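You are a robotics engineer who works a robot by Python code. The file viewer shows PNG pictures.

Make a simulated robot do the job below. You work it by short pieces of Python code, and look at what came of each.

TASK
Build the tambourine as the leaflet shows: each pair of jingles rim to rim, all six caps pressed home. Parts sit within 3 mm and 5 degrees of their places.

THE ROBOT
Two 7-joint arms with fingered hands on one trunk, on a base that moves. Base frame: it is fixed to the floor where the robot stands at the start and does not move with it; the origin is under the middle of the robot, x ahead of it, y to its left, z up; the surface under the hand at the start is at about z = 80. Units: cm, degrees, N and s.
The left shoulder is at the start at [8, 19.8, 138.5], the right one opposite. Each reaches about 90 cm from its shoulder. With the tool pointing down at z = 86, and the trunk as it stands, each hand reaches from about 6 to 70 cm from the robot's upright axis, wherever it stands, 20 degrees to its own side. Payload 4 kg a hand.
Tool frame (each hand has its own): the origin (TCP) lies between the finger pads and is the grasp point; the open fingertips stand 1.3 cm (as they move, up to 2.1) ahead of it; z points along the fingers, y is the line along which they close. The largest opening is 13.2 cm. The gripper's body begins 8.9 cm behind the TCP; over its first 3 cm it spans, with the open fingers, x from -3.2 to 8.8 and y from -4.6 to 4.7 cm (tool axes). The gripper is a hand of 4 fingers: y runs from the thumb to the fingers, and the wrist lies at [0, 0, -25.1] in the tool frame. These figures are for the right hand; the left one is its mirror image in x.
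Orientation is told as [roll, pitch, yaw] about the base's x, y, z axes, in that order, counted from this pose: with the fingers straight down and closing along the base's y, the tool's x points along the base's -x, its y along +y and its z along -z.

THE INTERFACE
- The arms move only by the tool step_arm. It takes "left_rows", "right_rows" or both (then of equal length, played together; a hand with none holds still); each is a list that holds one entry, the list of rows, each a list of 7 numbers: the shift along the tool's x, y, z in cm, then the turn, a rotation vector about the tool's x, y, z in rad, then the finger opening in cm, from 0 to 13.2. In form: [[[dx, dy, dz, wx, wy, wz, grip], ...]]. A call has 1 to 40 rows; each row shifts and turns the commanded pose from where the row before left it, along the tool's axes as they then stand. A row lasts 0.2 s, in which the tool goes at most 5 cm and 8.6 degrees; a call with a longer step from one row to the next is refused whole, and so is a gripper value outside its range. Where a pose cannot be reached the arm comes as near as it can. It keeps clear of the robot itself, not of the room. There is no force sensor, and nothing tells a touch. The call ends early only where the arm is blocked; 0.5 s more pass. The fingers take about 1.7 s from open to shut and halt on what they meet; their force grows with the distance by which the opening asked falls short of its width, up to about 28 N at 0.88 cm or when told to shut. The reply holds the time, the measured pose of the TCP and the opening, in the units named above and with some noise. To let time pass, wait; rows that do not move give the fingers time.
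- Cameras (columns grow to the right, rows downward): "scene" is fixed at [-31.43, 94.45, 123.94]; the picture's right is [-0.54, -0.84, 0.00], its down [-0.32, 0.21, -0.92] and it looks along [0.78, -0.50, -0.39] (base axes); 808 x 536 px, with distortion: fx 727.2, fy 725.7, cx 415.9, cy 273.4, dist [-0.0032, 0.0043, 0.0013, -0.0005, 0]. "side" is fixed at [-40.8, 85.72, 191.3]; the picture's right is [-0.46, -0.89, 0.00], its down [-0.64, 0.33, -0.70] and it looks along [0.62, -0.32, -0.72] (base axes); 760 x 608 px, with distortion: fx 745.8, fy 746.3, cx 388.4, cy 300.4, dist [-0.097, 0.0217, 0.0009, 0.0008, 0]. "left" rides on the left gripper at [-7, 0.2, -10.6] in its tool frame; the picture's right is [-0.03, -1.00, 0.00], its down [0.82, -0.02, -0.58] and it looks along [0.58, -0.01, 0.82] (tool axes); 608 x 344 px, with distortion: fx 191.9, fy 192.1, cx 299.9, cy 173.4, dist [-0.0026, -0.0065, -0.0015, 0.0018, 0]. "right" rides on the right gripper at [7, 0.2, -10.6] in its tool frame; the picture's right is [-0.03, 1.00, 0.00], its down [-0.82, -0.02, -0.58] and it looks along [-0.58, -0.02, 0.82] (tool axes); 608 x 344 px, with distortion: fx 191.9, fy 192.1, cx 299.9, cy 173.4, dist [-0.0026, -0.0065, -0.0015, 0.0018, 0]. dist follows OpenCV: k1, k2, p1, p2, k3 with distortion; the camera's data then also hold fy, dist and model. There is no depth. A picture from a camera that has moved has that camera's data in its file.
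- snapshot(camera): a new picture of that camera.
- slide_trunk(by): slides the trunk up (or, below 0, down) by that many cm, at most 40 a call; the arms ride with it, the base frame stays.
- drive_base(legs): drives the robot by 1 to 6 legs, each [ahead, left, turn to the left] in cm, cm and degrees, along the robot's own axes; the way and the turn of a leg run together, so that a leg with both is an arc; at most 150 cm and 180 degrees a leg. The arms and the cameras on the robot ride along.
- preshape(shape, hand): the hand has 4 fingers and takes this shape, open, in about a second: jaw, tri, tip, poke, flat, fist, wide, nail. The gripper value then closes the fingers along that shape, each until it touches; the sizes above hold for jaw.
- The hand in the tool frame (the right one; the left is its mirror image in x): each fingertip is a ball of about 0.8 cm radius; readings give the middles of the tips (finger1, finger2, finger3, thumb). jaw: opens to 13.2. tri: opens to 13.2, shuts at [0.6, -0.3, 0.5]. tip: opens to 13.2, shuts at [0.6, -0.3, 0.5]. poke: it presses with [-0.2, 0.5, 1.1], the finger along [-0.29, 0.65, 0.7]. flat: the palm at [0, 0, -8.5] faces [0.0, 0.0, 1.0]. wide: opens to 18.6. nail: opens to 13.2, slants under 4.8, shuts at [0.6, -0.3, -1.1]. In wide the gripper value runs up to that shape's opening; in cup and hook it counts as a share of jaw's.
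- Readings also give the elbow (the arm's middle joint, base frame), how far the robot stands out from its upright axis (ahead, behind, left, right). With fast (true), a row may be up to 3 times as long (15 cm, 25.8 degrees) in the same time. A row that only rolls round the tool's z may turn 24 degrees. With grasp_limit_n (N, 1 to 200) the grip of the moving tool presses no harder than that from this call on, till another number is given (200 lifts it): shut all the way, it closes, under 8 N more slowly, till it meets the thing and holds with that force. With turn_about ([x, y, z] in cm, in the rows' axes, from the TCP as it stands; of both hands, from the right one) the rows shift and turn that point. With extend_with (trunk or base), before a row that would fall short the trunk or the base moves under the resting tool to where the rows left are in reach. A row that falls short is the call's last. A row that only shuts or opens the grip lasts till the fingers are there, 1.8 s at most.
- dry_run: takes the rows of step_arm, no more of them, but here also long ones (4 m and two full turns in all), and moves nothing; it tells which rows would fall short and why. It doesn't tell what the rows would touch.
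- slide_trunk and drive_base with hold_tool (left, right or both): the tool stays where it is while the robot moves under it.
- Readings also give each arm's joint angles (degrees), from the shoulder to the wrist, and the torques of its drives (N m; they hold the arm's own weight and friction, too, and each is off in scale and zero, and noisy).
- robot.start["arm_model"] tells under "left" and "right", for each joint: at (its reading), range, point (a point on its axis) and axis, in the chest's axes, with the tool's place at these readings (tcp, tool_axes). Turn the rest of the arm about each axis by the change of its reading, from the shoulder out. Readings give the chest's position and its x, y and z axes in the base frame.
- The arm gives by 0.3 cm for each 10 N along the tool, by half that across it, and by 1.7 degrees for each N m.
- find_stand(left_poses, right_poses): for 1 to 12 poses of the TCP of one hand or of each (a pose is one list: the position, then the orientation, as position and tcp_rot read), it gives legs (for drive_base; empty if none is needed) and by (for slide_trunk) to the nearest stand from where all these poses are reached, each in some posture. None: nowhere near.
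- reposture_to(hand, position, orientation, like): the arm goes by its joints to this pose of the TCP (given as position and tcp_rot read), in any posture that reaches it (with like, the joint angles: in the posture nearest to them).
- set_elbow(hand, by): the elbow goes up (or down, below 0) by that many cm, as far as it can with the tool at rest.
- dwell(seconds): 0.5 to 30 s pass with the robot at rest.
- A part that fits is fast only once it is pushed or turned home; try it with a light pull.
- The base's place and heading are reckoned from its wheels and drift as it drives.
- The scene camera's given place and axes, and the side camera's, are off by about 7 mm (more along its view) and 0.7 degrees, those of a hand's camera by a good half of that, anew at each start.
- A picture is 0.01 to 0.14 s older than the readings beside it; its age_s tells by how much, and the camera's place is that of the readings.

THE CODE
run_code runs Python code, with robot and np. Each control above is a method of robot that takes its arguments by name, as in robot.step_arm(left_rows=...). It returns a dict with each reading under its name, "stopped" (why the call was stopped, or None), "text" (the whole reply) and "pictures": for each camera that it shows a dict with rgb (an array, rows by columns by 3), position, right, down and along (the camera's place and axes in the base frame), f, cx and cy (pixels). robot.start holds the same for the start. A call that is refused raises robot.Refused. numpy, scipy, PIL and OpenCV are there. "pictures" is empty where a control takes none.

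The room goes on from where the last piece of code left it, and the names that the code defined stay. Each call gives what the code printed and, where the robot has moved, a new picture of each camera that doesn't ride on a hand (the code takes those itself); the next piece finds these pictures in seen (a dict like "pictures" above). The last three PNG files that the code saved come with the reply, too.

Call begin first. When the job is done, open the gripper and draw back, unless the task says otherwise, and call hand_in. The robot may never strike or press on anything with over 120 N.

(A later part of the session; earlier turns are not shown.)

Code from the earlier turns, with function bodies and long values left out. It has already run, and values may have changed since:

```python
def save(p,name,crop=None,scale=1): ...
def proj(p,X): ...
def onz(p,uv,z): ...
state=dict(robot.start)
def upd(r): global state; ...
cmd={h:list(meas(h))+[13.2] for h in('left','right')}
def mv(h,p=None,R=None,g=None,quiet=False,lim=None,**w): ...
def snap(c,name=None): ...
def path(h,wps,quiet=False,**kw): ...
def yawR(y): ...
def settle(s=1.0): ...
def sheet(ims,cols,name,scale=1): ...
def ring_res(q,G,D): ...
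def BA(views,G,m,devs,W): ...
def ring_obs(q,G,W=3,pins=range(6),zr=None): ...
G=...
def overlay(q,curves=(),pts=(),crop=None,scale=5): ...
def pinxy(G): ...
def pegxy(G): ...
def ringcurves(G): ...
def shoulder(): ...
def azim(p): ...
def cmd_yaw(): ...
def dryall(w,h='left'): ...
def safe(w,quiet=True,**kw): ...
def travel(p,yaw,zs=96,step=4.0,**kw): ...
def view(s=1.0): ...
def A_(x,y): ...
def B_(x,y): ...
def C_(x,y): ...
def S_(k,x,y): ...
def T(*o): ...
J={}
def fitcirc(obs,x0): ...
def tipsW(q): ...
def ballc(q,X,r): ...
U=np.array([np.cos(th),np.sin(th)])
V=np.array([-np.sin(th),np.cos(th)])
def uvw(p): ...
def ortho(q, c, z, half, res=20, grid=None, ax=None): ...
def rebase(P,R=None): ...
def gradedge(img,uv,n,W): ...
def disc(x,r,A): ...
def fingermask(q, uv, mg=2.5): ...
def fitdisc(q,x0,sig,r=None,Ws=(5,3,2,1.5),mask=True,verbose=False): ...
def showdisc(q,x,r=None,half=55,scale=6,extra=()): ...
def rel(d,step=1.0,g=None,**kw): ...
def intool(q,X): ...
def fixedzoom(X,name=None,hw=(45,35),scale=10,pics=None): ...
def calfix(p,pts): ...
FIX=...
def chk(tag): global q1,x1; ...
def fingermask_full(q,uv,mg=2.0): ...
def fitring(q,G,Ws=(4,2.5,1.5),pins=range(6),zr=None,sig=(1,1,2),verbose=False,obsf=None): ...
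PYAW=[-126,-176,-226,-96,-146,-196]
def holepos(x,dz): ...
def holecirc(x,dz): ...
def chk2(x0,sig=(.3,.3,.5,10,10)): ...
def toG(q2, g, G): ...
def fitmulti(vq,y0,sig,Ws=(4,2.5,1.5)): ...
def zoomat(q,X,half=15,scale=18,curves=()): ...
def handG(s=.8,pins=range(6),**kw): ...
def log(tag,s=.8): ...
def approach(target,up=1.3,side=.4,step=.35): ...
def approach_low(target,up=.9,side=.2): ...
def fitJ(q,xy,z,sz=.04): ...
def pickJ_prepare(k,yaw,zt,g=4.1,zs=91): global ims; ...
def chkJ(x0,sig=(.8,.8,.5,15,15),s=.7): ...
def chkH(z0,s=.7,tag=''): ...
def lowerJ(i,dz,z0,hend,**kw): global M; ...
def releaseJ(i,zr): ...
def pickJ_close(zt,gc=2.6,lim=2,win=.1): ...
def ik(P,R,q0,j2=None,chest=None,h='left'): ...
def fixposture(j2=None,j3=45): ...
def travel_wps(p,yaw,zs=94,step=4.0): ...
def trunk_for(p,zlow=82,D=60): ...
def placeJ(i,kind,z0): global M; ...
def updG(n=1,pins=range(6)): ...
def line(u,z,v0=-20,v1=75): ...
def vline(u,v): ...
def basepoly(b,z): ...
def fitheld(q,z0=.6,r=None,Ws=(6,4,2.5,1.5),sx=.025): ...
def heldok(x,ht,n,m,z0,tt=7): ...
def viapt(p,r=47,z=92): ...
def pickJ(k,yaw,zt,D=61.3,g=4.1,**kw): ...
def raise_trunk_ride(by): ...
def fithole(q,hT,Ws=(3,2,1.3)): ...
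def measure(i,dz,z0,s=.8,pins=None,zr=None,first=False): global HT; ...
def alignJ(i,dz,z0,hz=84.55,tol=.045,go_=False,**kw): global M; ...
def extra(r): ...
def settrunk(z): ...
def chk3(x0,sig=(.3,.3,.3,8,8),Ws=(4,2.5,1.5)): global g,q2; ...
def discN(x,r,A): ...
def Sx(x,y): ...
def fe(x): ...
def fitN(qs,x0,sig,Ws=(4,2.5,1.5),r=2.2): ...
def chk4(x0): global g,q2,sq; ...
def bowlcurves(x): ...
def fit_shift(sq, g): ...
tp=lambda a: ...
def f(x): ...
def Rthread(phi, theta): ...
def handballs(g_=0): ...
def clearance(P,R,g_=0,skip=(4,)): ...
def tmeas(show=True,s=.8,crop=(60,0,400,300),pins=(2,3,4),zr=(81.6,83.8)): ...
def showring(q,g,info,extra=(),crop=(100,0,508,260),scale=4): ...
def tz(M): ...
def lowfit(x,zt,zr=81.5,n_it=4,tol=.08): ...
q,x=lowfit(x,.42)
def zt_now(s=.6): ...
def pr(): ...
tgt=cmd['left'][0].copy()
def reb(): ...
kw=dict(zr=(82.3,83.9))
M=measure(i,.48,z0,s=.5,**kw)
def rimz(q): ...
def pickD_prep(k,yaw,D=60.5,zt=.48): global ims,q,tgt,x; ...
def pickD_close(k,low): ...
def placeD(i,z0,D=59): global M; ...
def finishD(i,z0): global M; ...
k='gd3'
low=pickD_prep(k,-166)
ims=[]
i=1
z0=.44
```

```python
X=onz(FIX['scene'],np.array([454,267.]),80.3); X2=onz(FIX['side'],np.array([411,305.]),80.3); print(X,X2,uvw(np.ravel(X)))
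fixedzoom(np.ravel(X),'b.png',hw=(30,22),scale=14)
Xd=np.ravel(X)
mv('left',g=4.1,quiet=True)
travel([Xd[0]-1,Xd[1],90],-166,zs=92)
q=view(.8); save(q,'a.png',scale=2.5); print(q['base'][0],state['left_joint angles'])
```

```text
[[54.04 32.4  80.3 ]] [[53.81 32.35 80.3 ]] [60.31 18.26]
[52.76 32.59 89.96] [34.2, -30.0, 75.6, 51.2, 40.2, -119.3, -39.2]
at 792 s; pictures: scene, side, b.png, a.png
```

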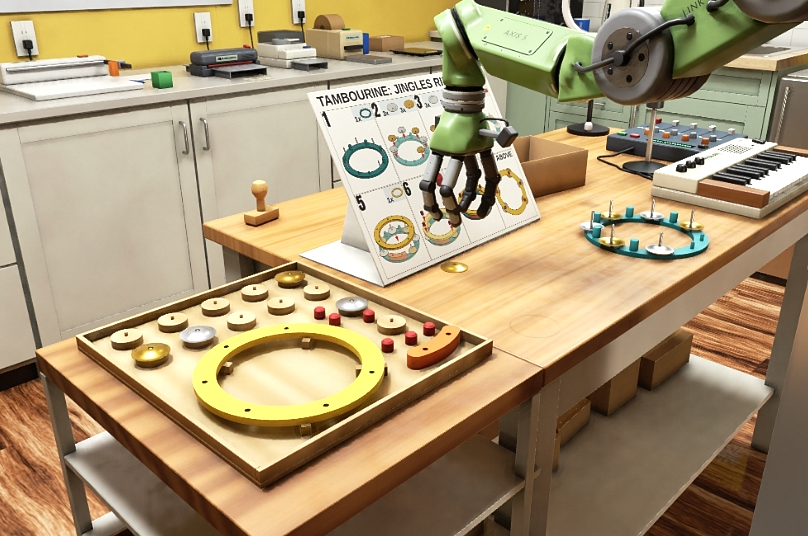

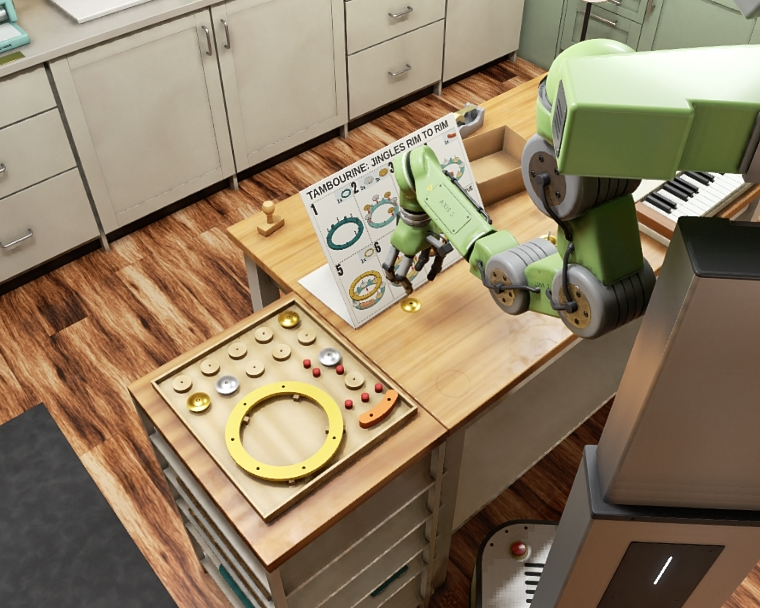

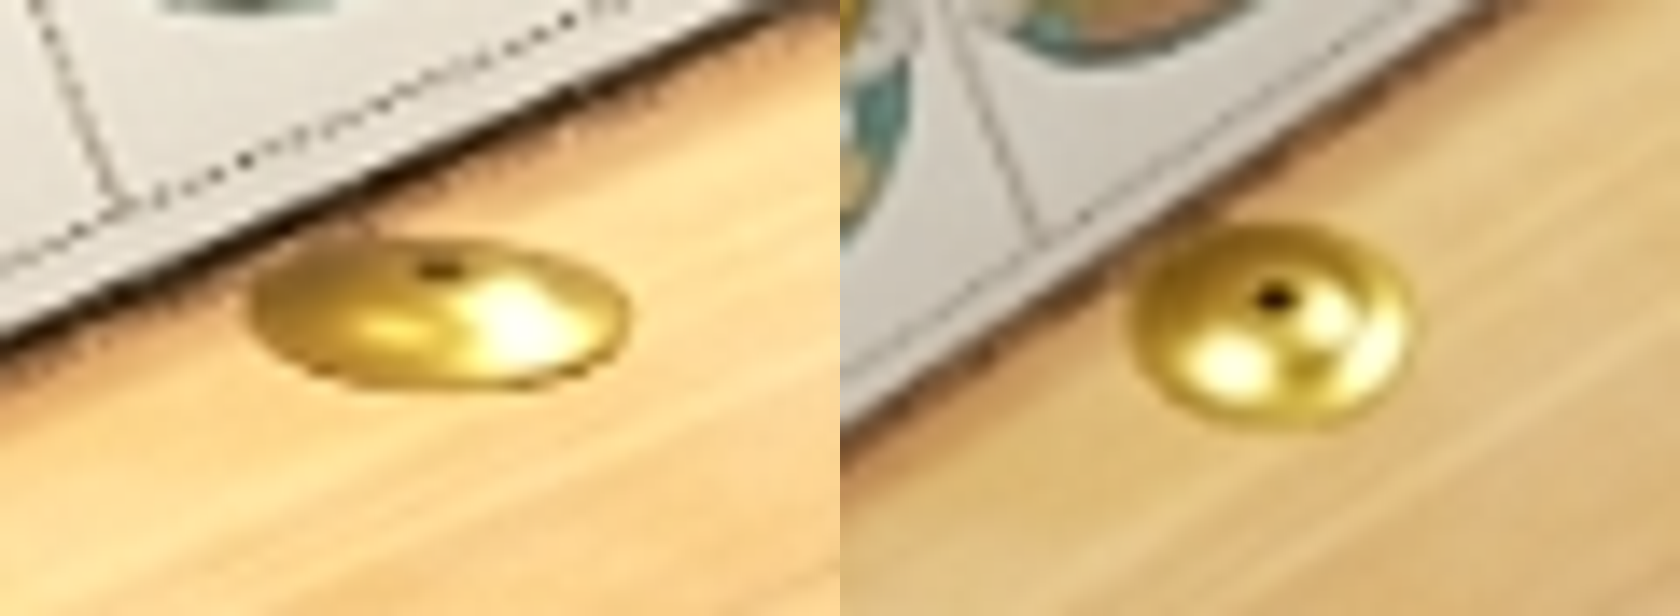

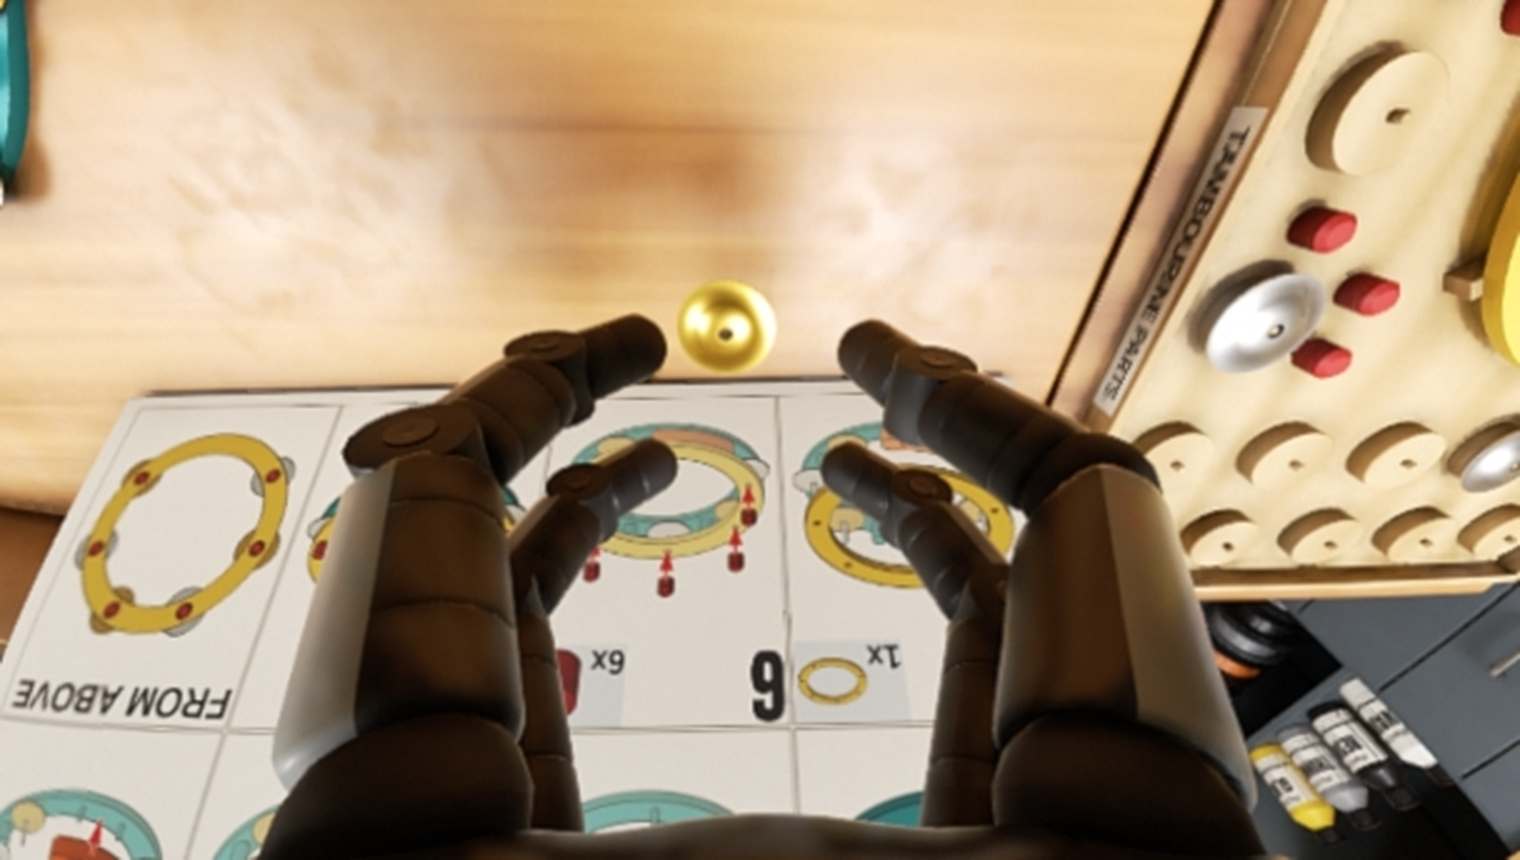

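```python
Pn=np.array([22,66,106.])
w=[dict(p=[50,34,97]),dict(p=[42,55,100],R=yawR(-130)),dict(p=[30,65,104],R=yawR(-80)),dict(p=Pn,R=yawR(-28))]
print(dryall(w))
print(proj(FIX['scene'],Pn))
```

```text
left hand would fall short: row 4 (row 4: joint 1, 3 at its end (1 is at the shoulder); short by 3.1 cm and 19.0 degrees; no clear posture reaches the last pose from here; it does with the base -7.1 cm ahead and -7.1 to the left; it does with the tool turned by [7.0, 13.0, 0.0] degrees about the base axes; with extend_with the robot looks for a place from which the rows are in reach)
left fingertips at the last pose, as now bent (base frame): [[25.0, 67.8, 105.6], [21.8, 69.5, 105.6], [19.1, 64.6, 105.6], [22.2, 62.8, 105.6]]
[[353.55 186.34]]
at 792 s; pictures: scene, side
```

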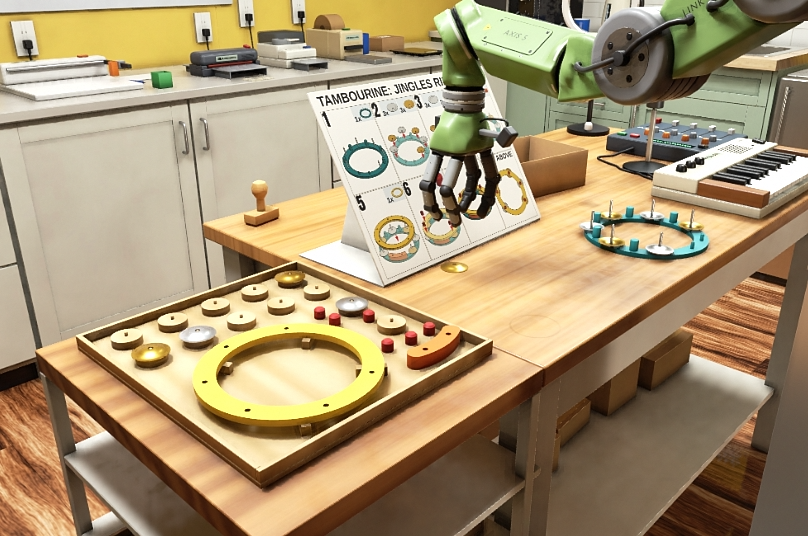

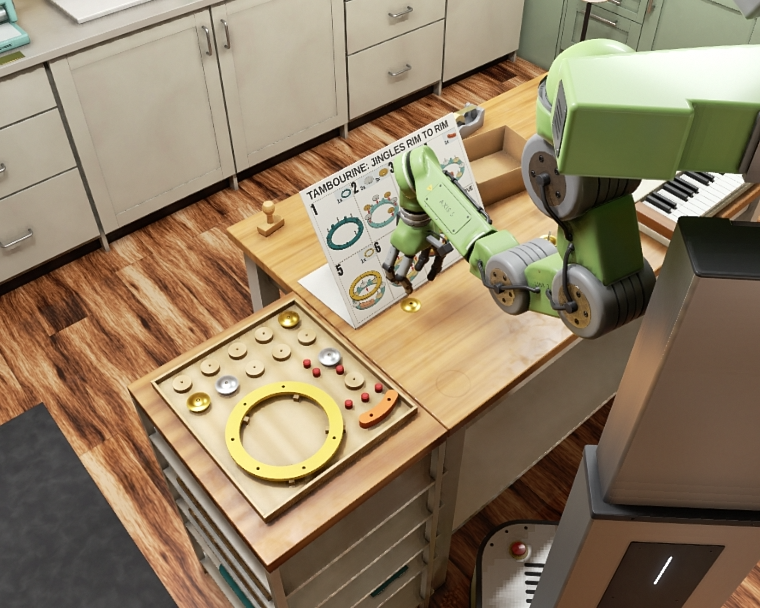

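```python
Pn=np.array([28,72,104.])
w=[dict(p=[50,34,97]),dict(p=[42,55,100],R=yawR(-180)),dict(p=Pn,R=yawR(-201))]
t=dryall(w); print(t)
if t.startswith('every'):
    path('left',w); ims=[]; hs=[]
    def nshot(tag):
        q=view(.7); s=np.mean([snap('scene')['rgb'] for _ in range(3)],0).astype(np.uint8); u=proj(FIX['scene'],q['base'][0])[0].astype(int)
        s_=dict(FIX['scene']); s_['rgb']=s
        ims.append(overlay(s_,crop=(u[0]-60,u[1]-65,u[0]+60,u[1]+25),scale=5.4)); hs.append(overlay(q,crop=(220,100,380,230),scale=4)); print(tag,state['left_grip_width'],state['left_fingertips'])
    nshot('jaw4.1')
    upd(robot.preshape(shape='nail',hand='left')); cmd['left'][2]=13.2
    for g_ in (4.8,3.5,2.5,1.2,0):
        mv('left',g=g_,quiet=True,lim=10); nshot('nail%g'%g_)
    sheet(ims,3,'a.png'); sheet(hs,3,'b.png')
```

```text
every row is in reach
left fingertips at the last pose, as now bent (base frame): [[25.3, 70.1, 103.6], [28.7, 68.9, 103.6], [30.8, 74.1, 103.7], [27.4, 75.4, 103.7]]
STOPPED: stopped in row 4 (left hand): the arm was blocked (arm near the robot's body); the commanded pose is now the measured one
["left joints allow a turn about the tool's z of: [160.0, -20.0]", "stopped in row 4 (left hand): the arm was blocked (arm near the robot's body); the commanded pose is now the measured one"]
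["left joints allow a turn about the tool's z of: [160.0, -20.0]", "stopped in row 4 (left hand): the arm was blocked (arm near the robot's body); the commanded pose is now the measured one"]
Traceback (most recent call last):
  File "code112", line 5, in <module>
    path('left',w); ims=[]; hs=[]
    ~~~~^^^^^^^^^^
  File "code6", line 11, in path
    print(extra); sync(h); cmd[h][2]=end[2]; raise RuntimeError('stopped/short')
                                             ^^^^^^^^^^^^^^^^^^^^^^^^^^^^^^^^^^^
RuntimeError: stopped/short
at 793 s; pictures: scene, side
```

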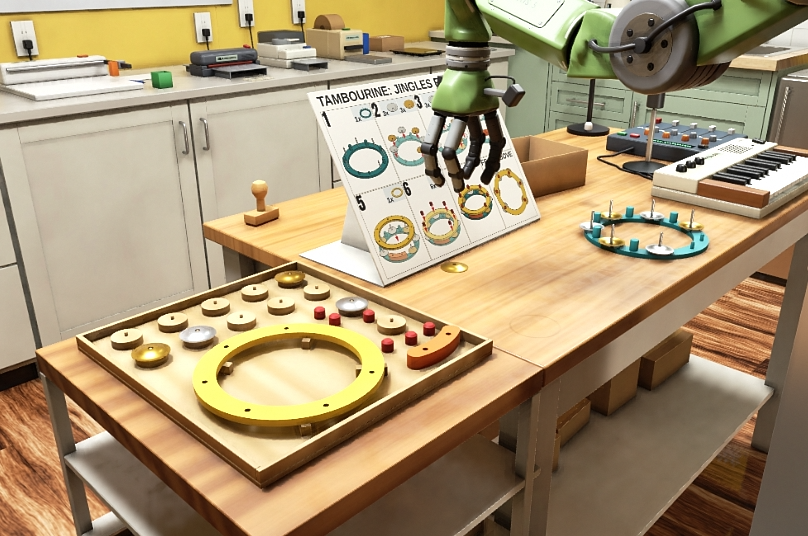

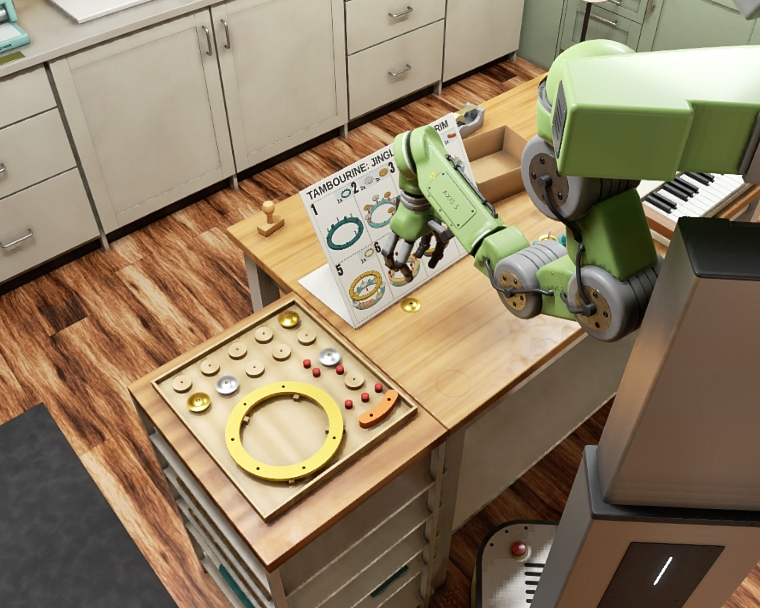

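```python
print(state['left_joint angles'],state['left_elbow'],cmd['left'][0])
rebase(cmd['left'][0],cmd['left'][1])
path('left',[dict(p=[53.5,36,94],R=yawR(-166),step=2),dict(p=[52,48,95],step=3),dict(p=[45,62,99],R=yawR(-180),step=3),dict(p=Pn,R=yawR(-201),step=3)])
ims=[]; hs=[]
def nshot(tag):
    q=view(.7); s=np.mean([snap('scene')['rgb'] for _ in range(3)],0).astype(np.uint8); u=proj(FIX['scene'],q['base'][0])[0].astype(int)
    s_=dict(FIX['scene']); s_['rgb']=s
    ims.append(overlay(s_,crop=(u[0]-60,u[1]-65,u[0]+60,u[1]+25),scale=5.4)); hs.append(overlay(q,crop=(220,100,380,230),scale=4)); print(tag,state['left_grip_width'],state['left_fingertips'])
nshot('jaw4.1')
upd(robot.preshape(shape='nail',hand='left')); cmd['left'][2]=13.2
for g_ in (4.8,3.5,2.5,1.2,0):
    mv('left',g=g_,quiet=True,lim=10); nshot('nail%g'%g_)
sheet(ims,3,'a.png'); sheet(hs,3,'b.png')
```

```text
[36.9, -39.3, 84.8, 60.0, 48.4, -132.5, -33.7] [19.62, 30.63, 116.7] [50.29 34.05 95.93]
["left joints allow a turn about the tool's z of: [60.0, -300.0]"]
left t 797.6 p [ 27.85  71.96 103.96] rpy [0.2, 0.0, 159.3] err [-0.15 -0.04 -0.04] rot [-0.19  0.07  0.3 ] grip 4.1 q [105.0, -10.6, 79.0, 44.7, 61.3, -149.3, -123.5]
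jaw4.1 4.1 [[-1.79, 2.9, 0.56], [1.78, 2.81, 0.54], [1.83, -2.83, 0.53], [-1.75, -2.92, 0.55]]
nail4.8 4.82 [[-1.86, 3.12, -1.03], [1.78, 3.14, -1.05], [1.82, -3.18, -1.17], [-1.8, -3.2, -1.06]]
nail3.5 3.39 [[-1.85, 2.46, -1.16], [1.82, 2.48, -1.1], [1.77, -2.47, -1.1], [-1.76, -2.58, -1.04]]
nail2.5 2.39 [[-1.77, 2.1, -1.14], [1.77, 2.02, -1.04], [1.83, -1.98, -1.11], [-1.83, -1.91, -1.08]]
nail1.2 1.11 [[-1.81, 1.28, -1.09], [1.81, 1.39, -1.05], [1.73, -1.36, -1.07], [-1.86, -1.42, -1.05]]
nail0 0.0 [[-1.79, 0.48, -1.23], [1.91, 0.59, -1.04], [1.76, -0.59, -1.05], [-1.86, -0.65, -1.13]]
at 811 s; pictures: scene, side, a.png, b.png
```

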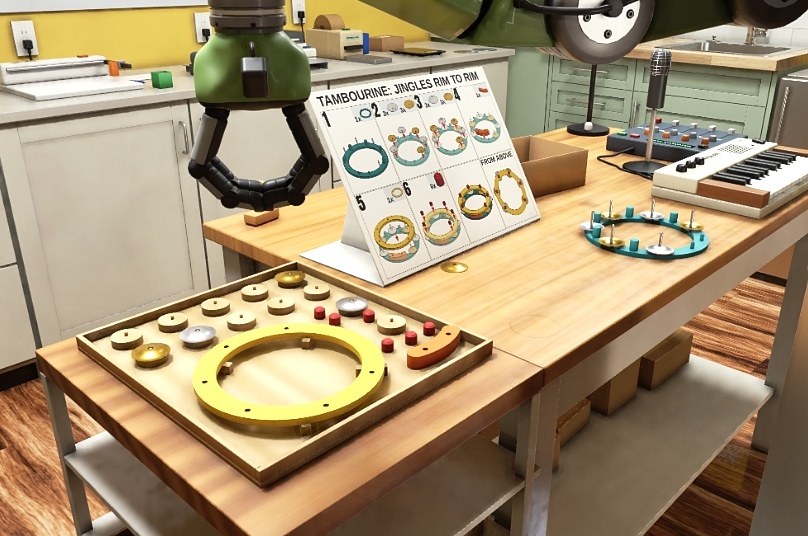

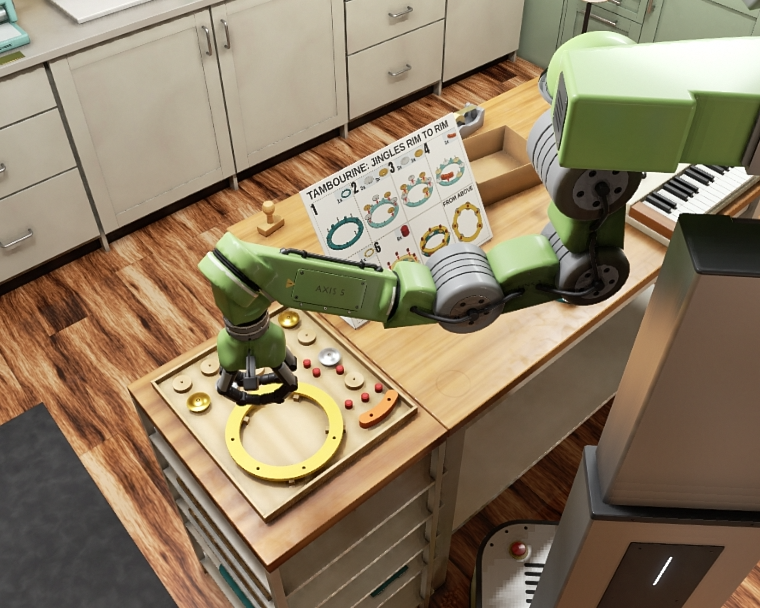

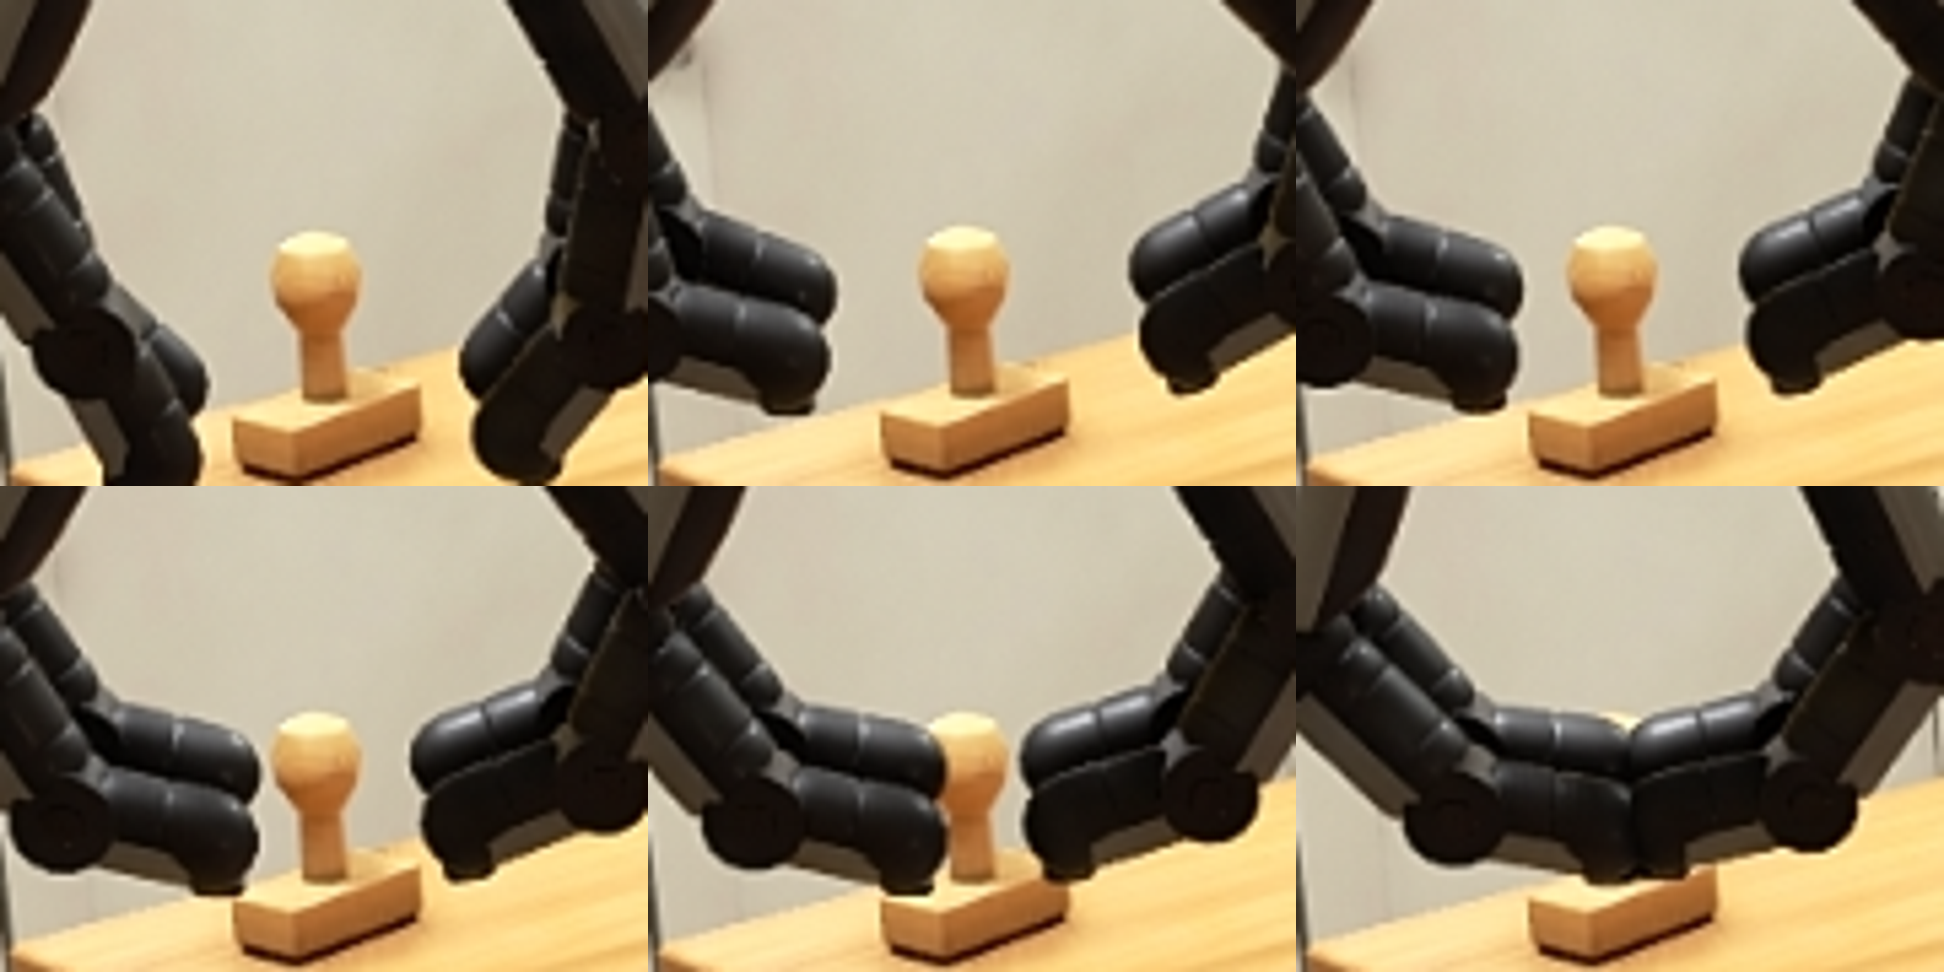

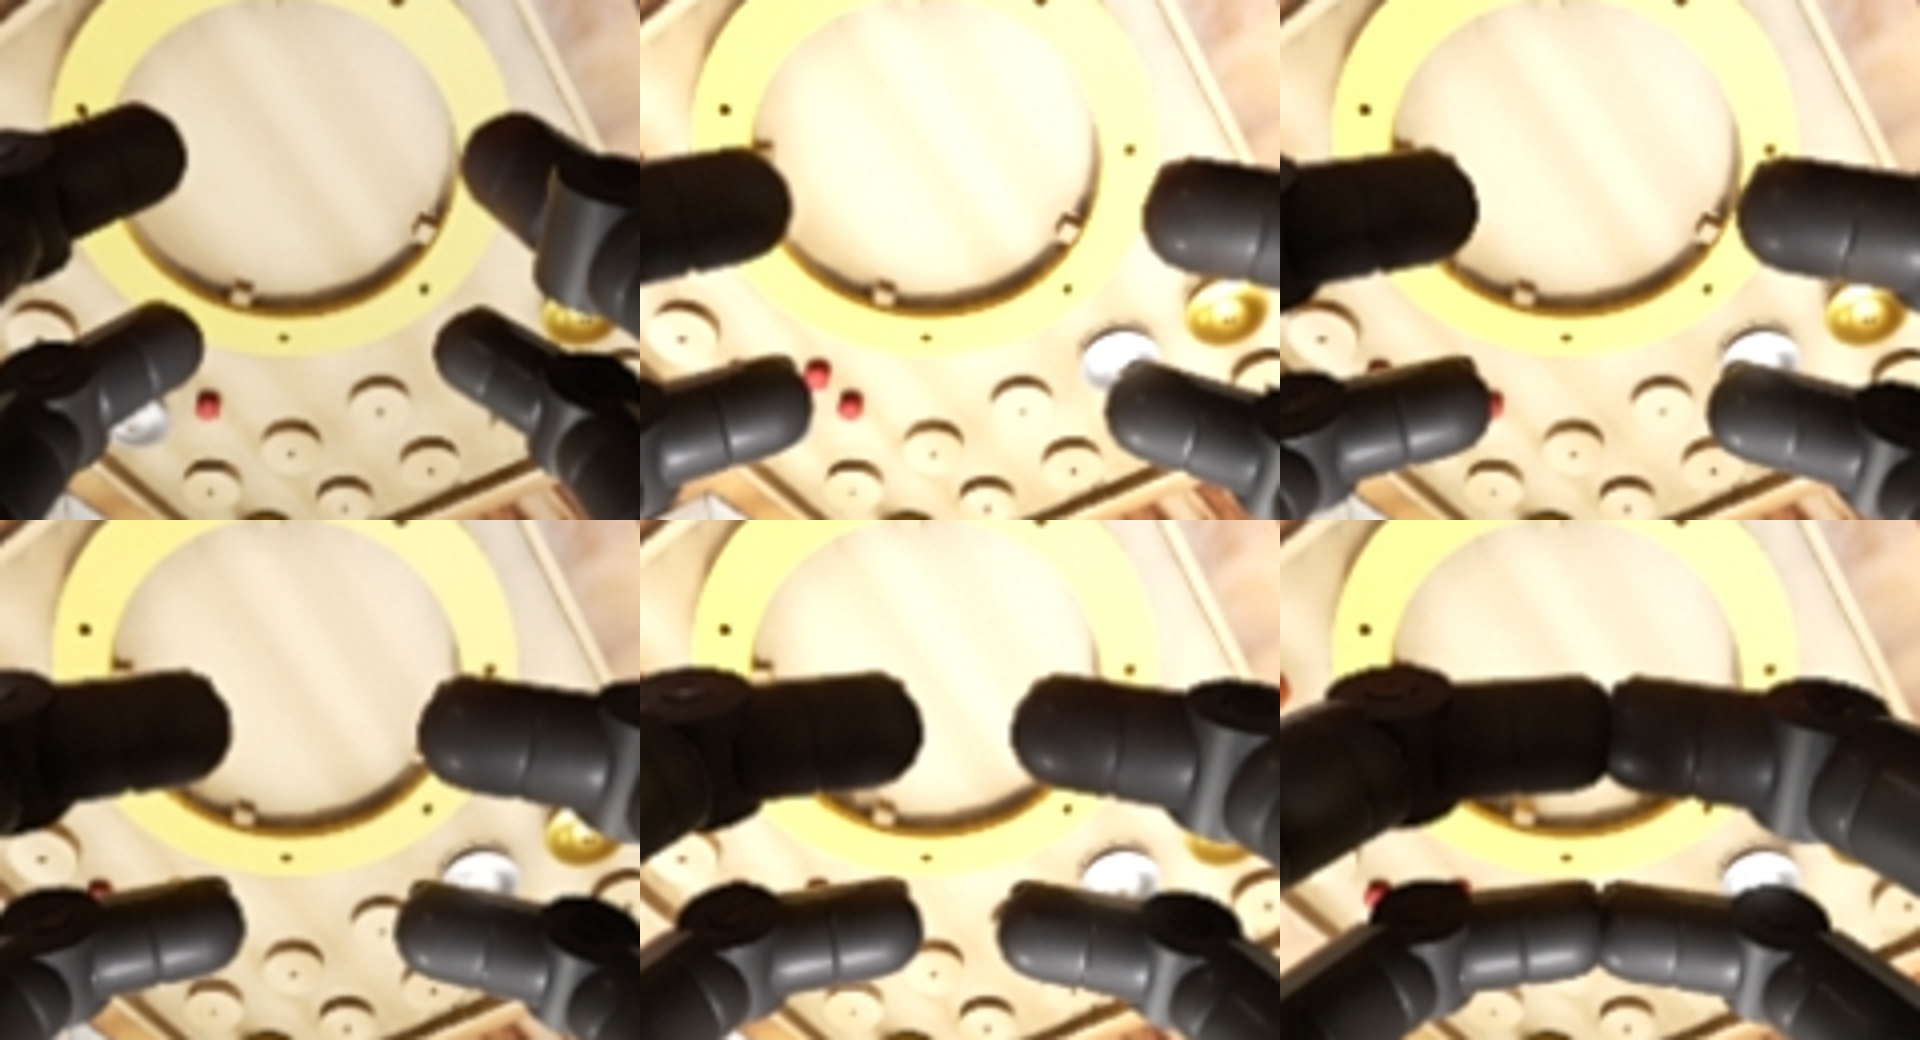

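```python
mv('left',g=4.7,quiet=True,lim=5)
path('left',[dict(p=[45,60,96],R=yawR(-180),step=3),dict(p=[52,46,93],R=yawR(-166),step=3),dict(p=[52.5,36,90],step=2.5),dict(p=[52.2,32,85],step=2)])
q=view(.8)
x,n,m=fitdisc(q,np.r_[53.9,32.4,80.05,0,0],np.array([.6,.6,.1,.3,.3]),r=2.215,mask=False); print(x,n,m,uvw(x[:3]))
Xd=x[:3].copy()
sheet([showdisc(q,x,r=2.2,half=80,scale=5),ortho(q,Xd,80,8,res=50,grid=1,ax=U[:2])],2,'a.png'); print(state['left_fingertips'],state['left_elbow'])
```

```text
["left joints allow a turn about the tool's z of: [130.0, -220.0]"]
left t 816.7 p [52.12 31.84 85.02] rpy [0.2, 0.0, -166.3] err [-0.08 -0.16  0.02] rot [-0.19 -0.05 -0.3 ] grip 4.84 q [33.5, -29.2, 71.7, 45.0, 33.6, -105.6, -45.4]
[53.98 32.41 80.05 -0.    0.  ] 3 0.007210687822879092 [60.25 18.29]
[[-1.77, 3.12, -1.08], [1.81, 3.09, -1.08], [1.81, -3.03, -1.13], [-1.8, -3.04, -1.13]] [21.82, 30.55, 115.03]
at 817 s; pictures: scene, side, a.png
```

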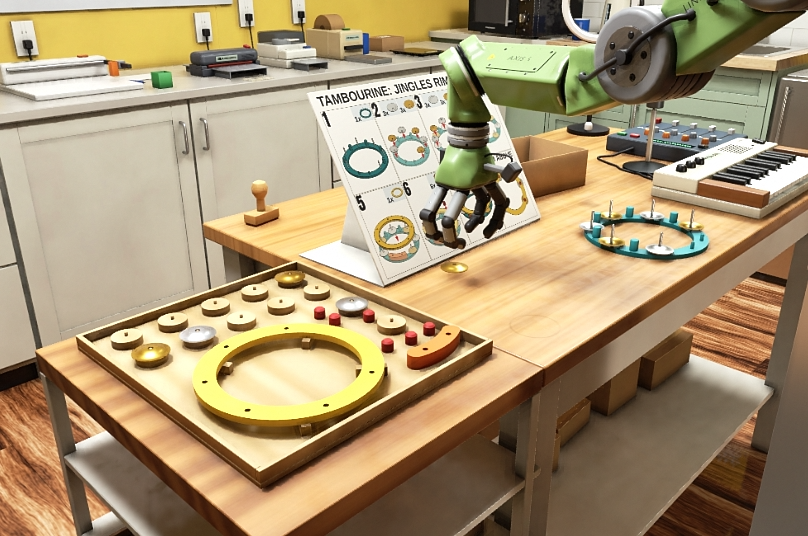

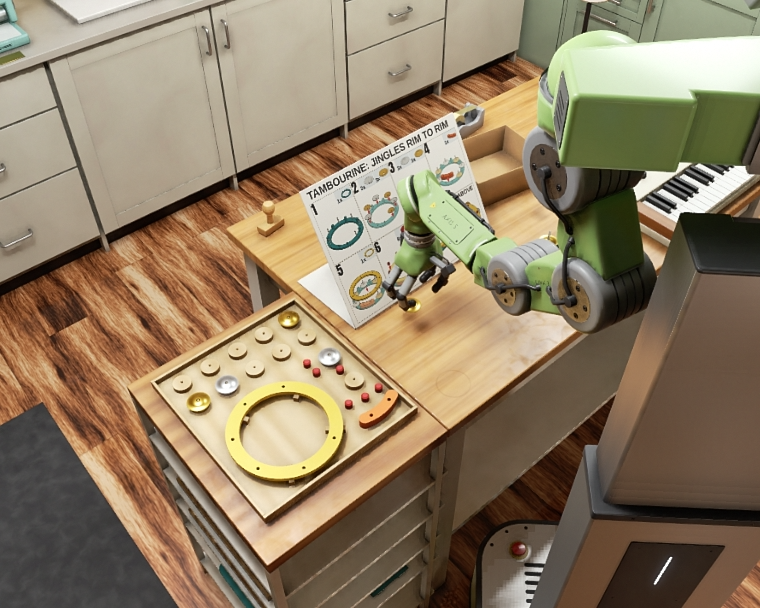

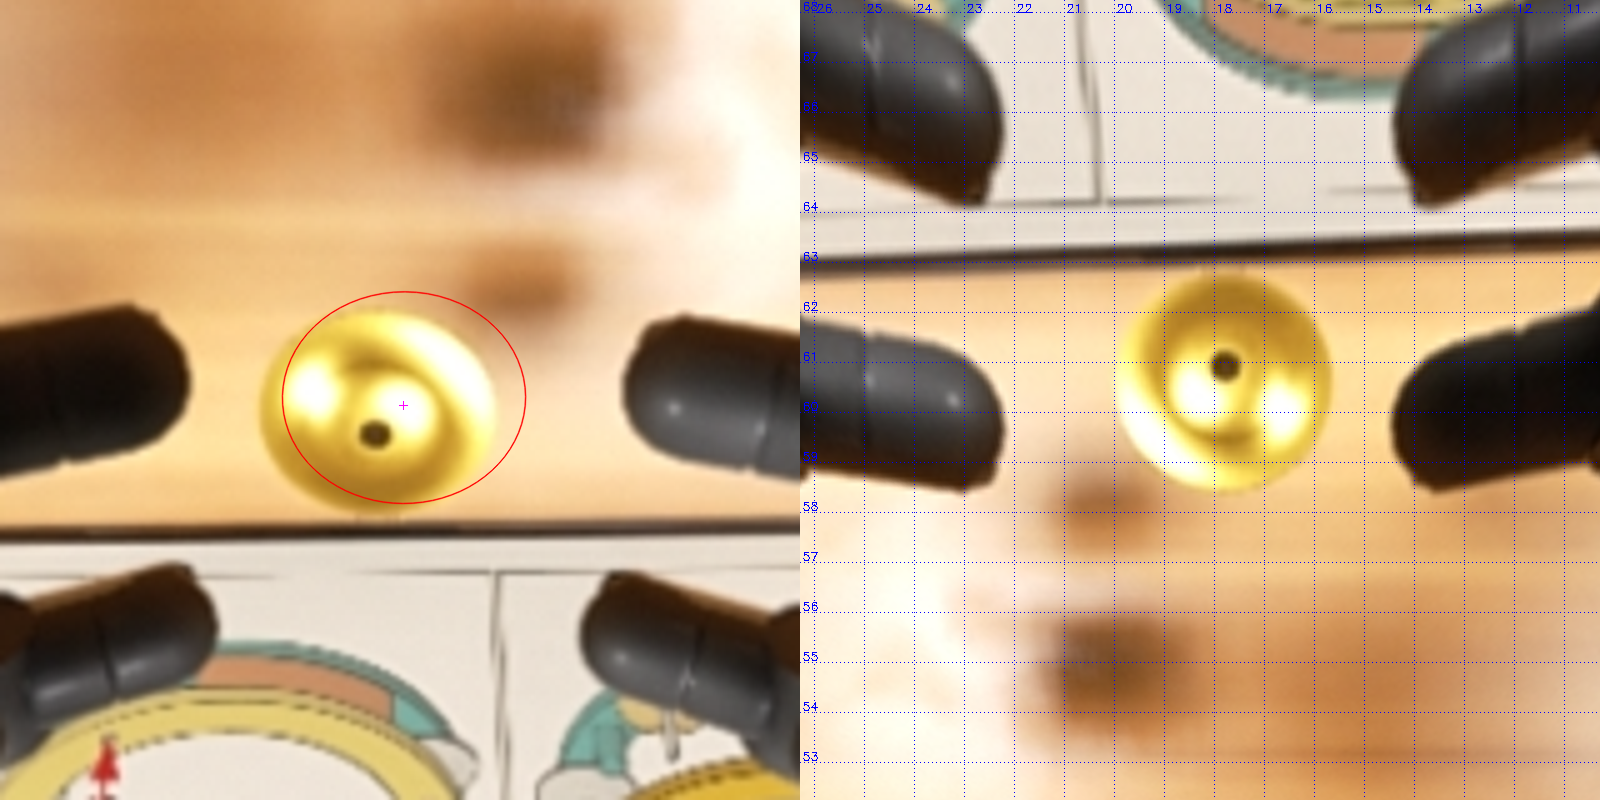

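```python
U3=np.r_[U[:2],0]; V3=np.r_[V[:2],0]
def fitflat(q,X,z=79.95,Ws=(4,2.5,1.5),sz=.15):
    x,n,m=fitdisc(q,np.r_[X[:2],z,0,0],np.array([.6,.6,sz,.3,.3]),r=2.215,mask=False,Ws=Ws); return x,n,m
x,n,m=fitflat(q,60.58*U3+17.8*V3); print(x,n,m)
tx=cmd['left'][1][:,0]
tgt=cmd['left'][0]+np.r_[x[:2]-1.8*tx[:2],81.2]-q['base'][0]
path('left',[dict(p=tgt+[0,0,1.5],step=1),dict(p=tgt,step=.4)],quiet=True)
q=view(.8); x,n,m=fitflat(q,x); ht=intool(q,x[:3]); print(x,n,m,ht)
e=q['base'][1]@np.array([ht[0]-1.8,ht[1],0])
rel(e+[0,0,-.9],.3)
ims=[]
def tqs(): return np.array(state['left_joint torques'][1:4])
def touchdown(n=8,dz=.1,thr=.8,show=True):
    q=view(.5); t0=tqs(); print(' z',q['base'][0],t0)
    for k in range(n):
        rel([0,0,-dz],dz); q=view(.5); d=tqs()-t0; print(' z',q['base'][0],d.round(2))
        if d[1:].sum()<-thr: return q
    return None
q=touchdown(8,.1)
q=view(.5); x,n,m=fitflat(q,x); print(x,n,m,intool(q,x[:3]),state['left_fingertips'])
ims.append(showdisc(q,x,r=2.2,half=80,scale=5)); sheet(ims,2,'a.png'); fixedzoom(x[:3],'b.png',hw=(45,32),scale=10)
```

```text
[54.65 32.07 79.63  0.08  0.27] 46 0.08983719339417187
[54.77 32.07 79.73 -0.16  0.41] 59 0.17568548594561617 [1.88 0.05 1.56]
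 z [53.08 31.64 80.3 ] [ 9.37 12.72  5.08]
 z [53.12 31.74 80.26] [-0.16  0.02  0.1 ]
 z [53.09 31.78 80.18] [-0.05 -0.06  0.03]
 z [53.05 31.67 80.09] [-0.01  0.    0.07]
 z [53.06 31.73 80.02] [-0.21 -0.02  0.  ]
 z [53.01 31.69 79.86] [-0.01 -0.01  0.06]
 z [52.89 31.51 79.81] [0.01 0.   0.09]
 z [53.   31.64 79.7 ] [-0.69 -0.69 -0.31]
[54.6  32.02 80.01 -0.03  0.01] 25 0.1472911773095969 [ 1.64  0.02 -0.31] [[-1.77, 3.12, -1.08], [1.81, 3.09, -1.08], [1.81, -3.03, -1.13], [-1.8, -3.04, -1.13]]
at 829 s; pictures: scene, side, a.png, b.png
```

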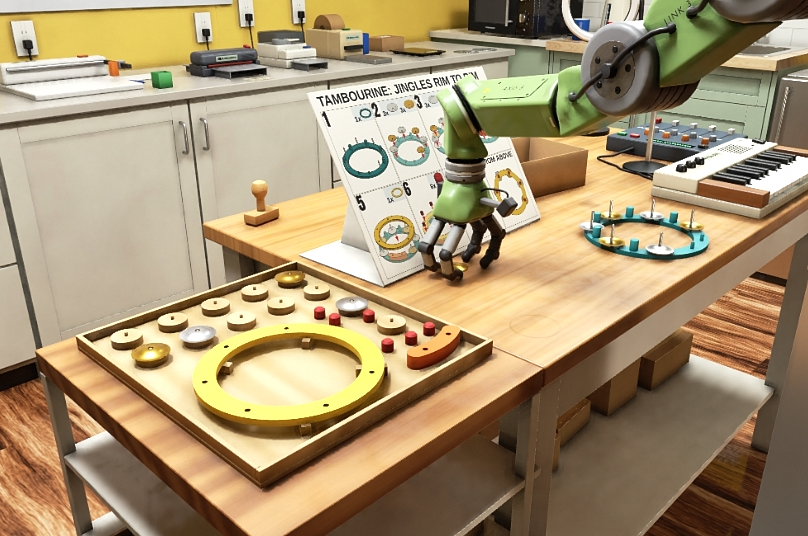

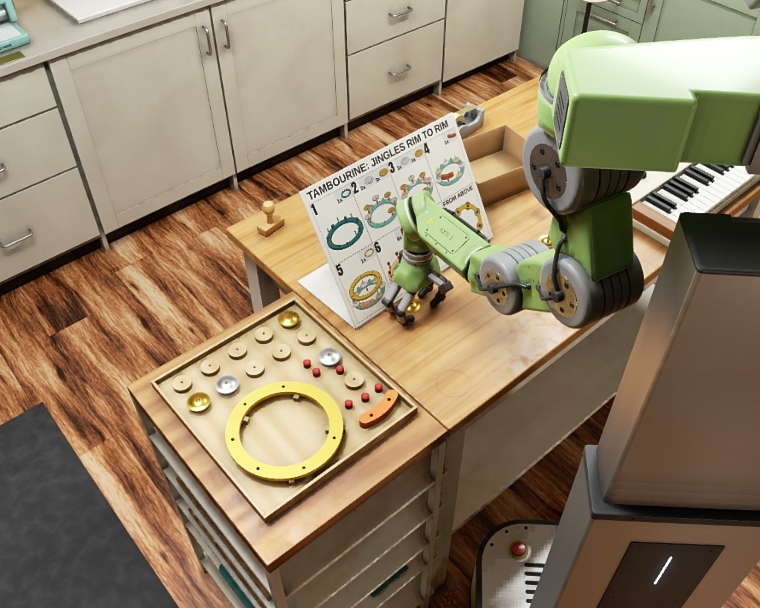

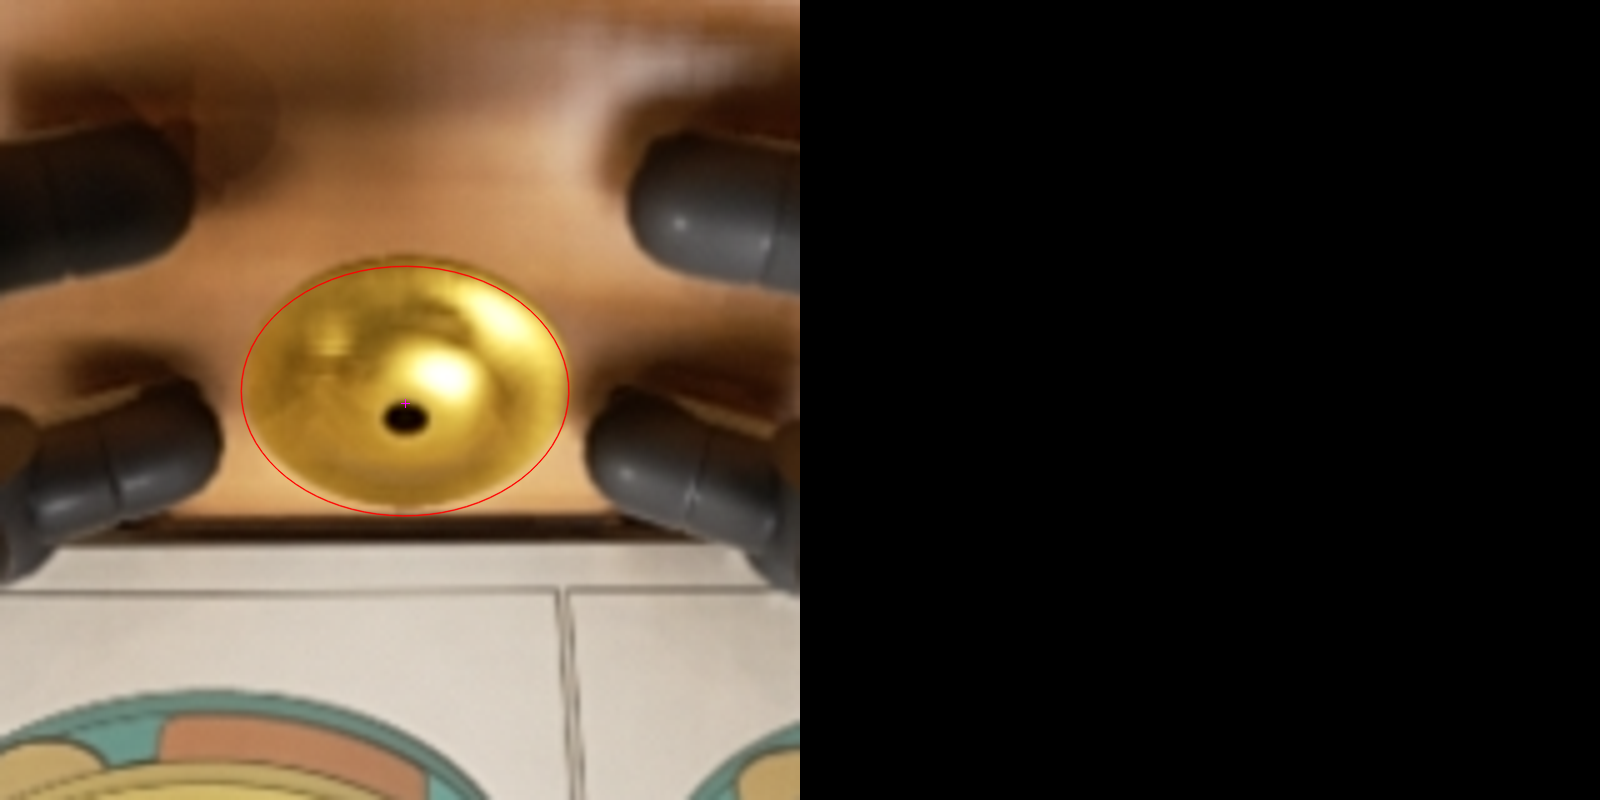

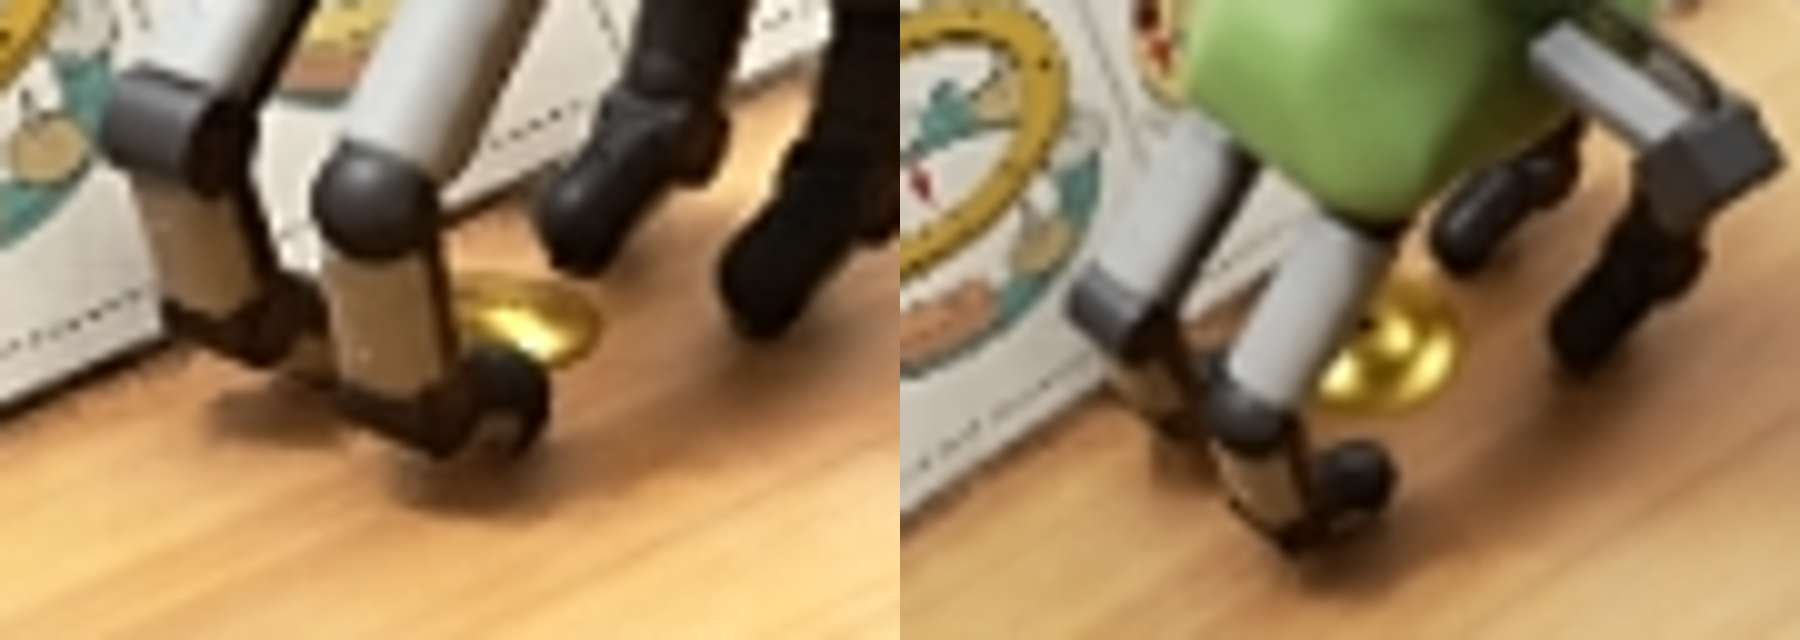

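```python
ims=[]
rel([0,0,-.05],.05)
mv('left',g=3.0,lim=4,quiet=True)
q=view(.8); x,n,m=fitdisc(q,np.r_[54.77,32.07,79.8,0,0],np.array([.6,.6,.3,4,4]),r=2.215,mask=False); print(x,n,m,intool(q,x[:3]),state['left_grip_width'],state['left_fingertips'],tqs(),q['base'][0])
ims.append(showdisc(q,x,r=2.2,half=70,scale=6)); sheet(ims,2,'a.png'); fixedzoom(x[:3],'b.png',hw=(35,25),scale=12)
```

```text
[55.07 32.11 79.3   7.39 -5.31] 35 0.14642290416857923 [2.16 0.07 0.38] 3.42 [[-1.79, 2.14, -1.18], [1.86, 2.65, -1.13], [1.76, -2.66, -1.08], [-1.78, -2.52, -1.25]] [ 9.2  12.32  4.99] [52.96 31.66 79.67]
at 832 s; pictures: scene, side, a.png, b.png
```

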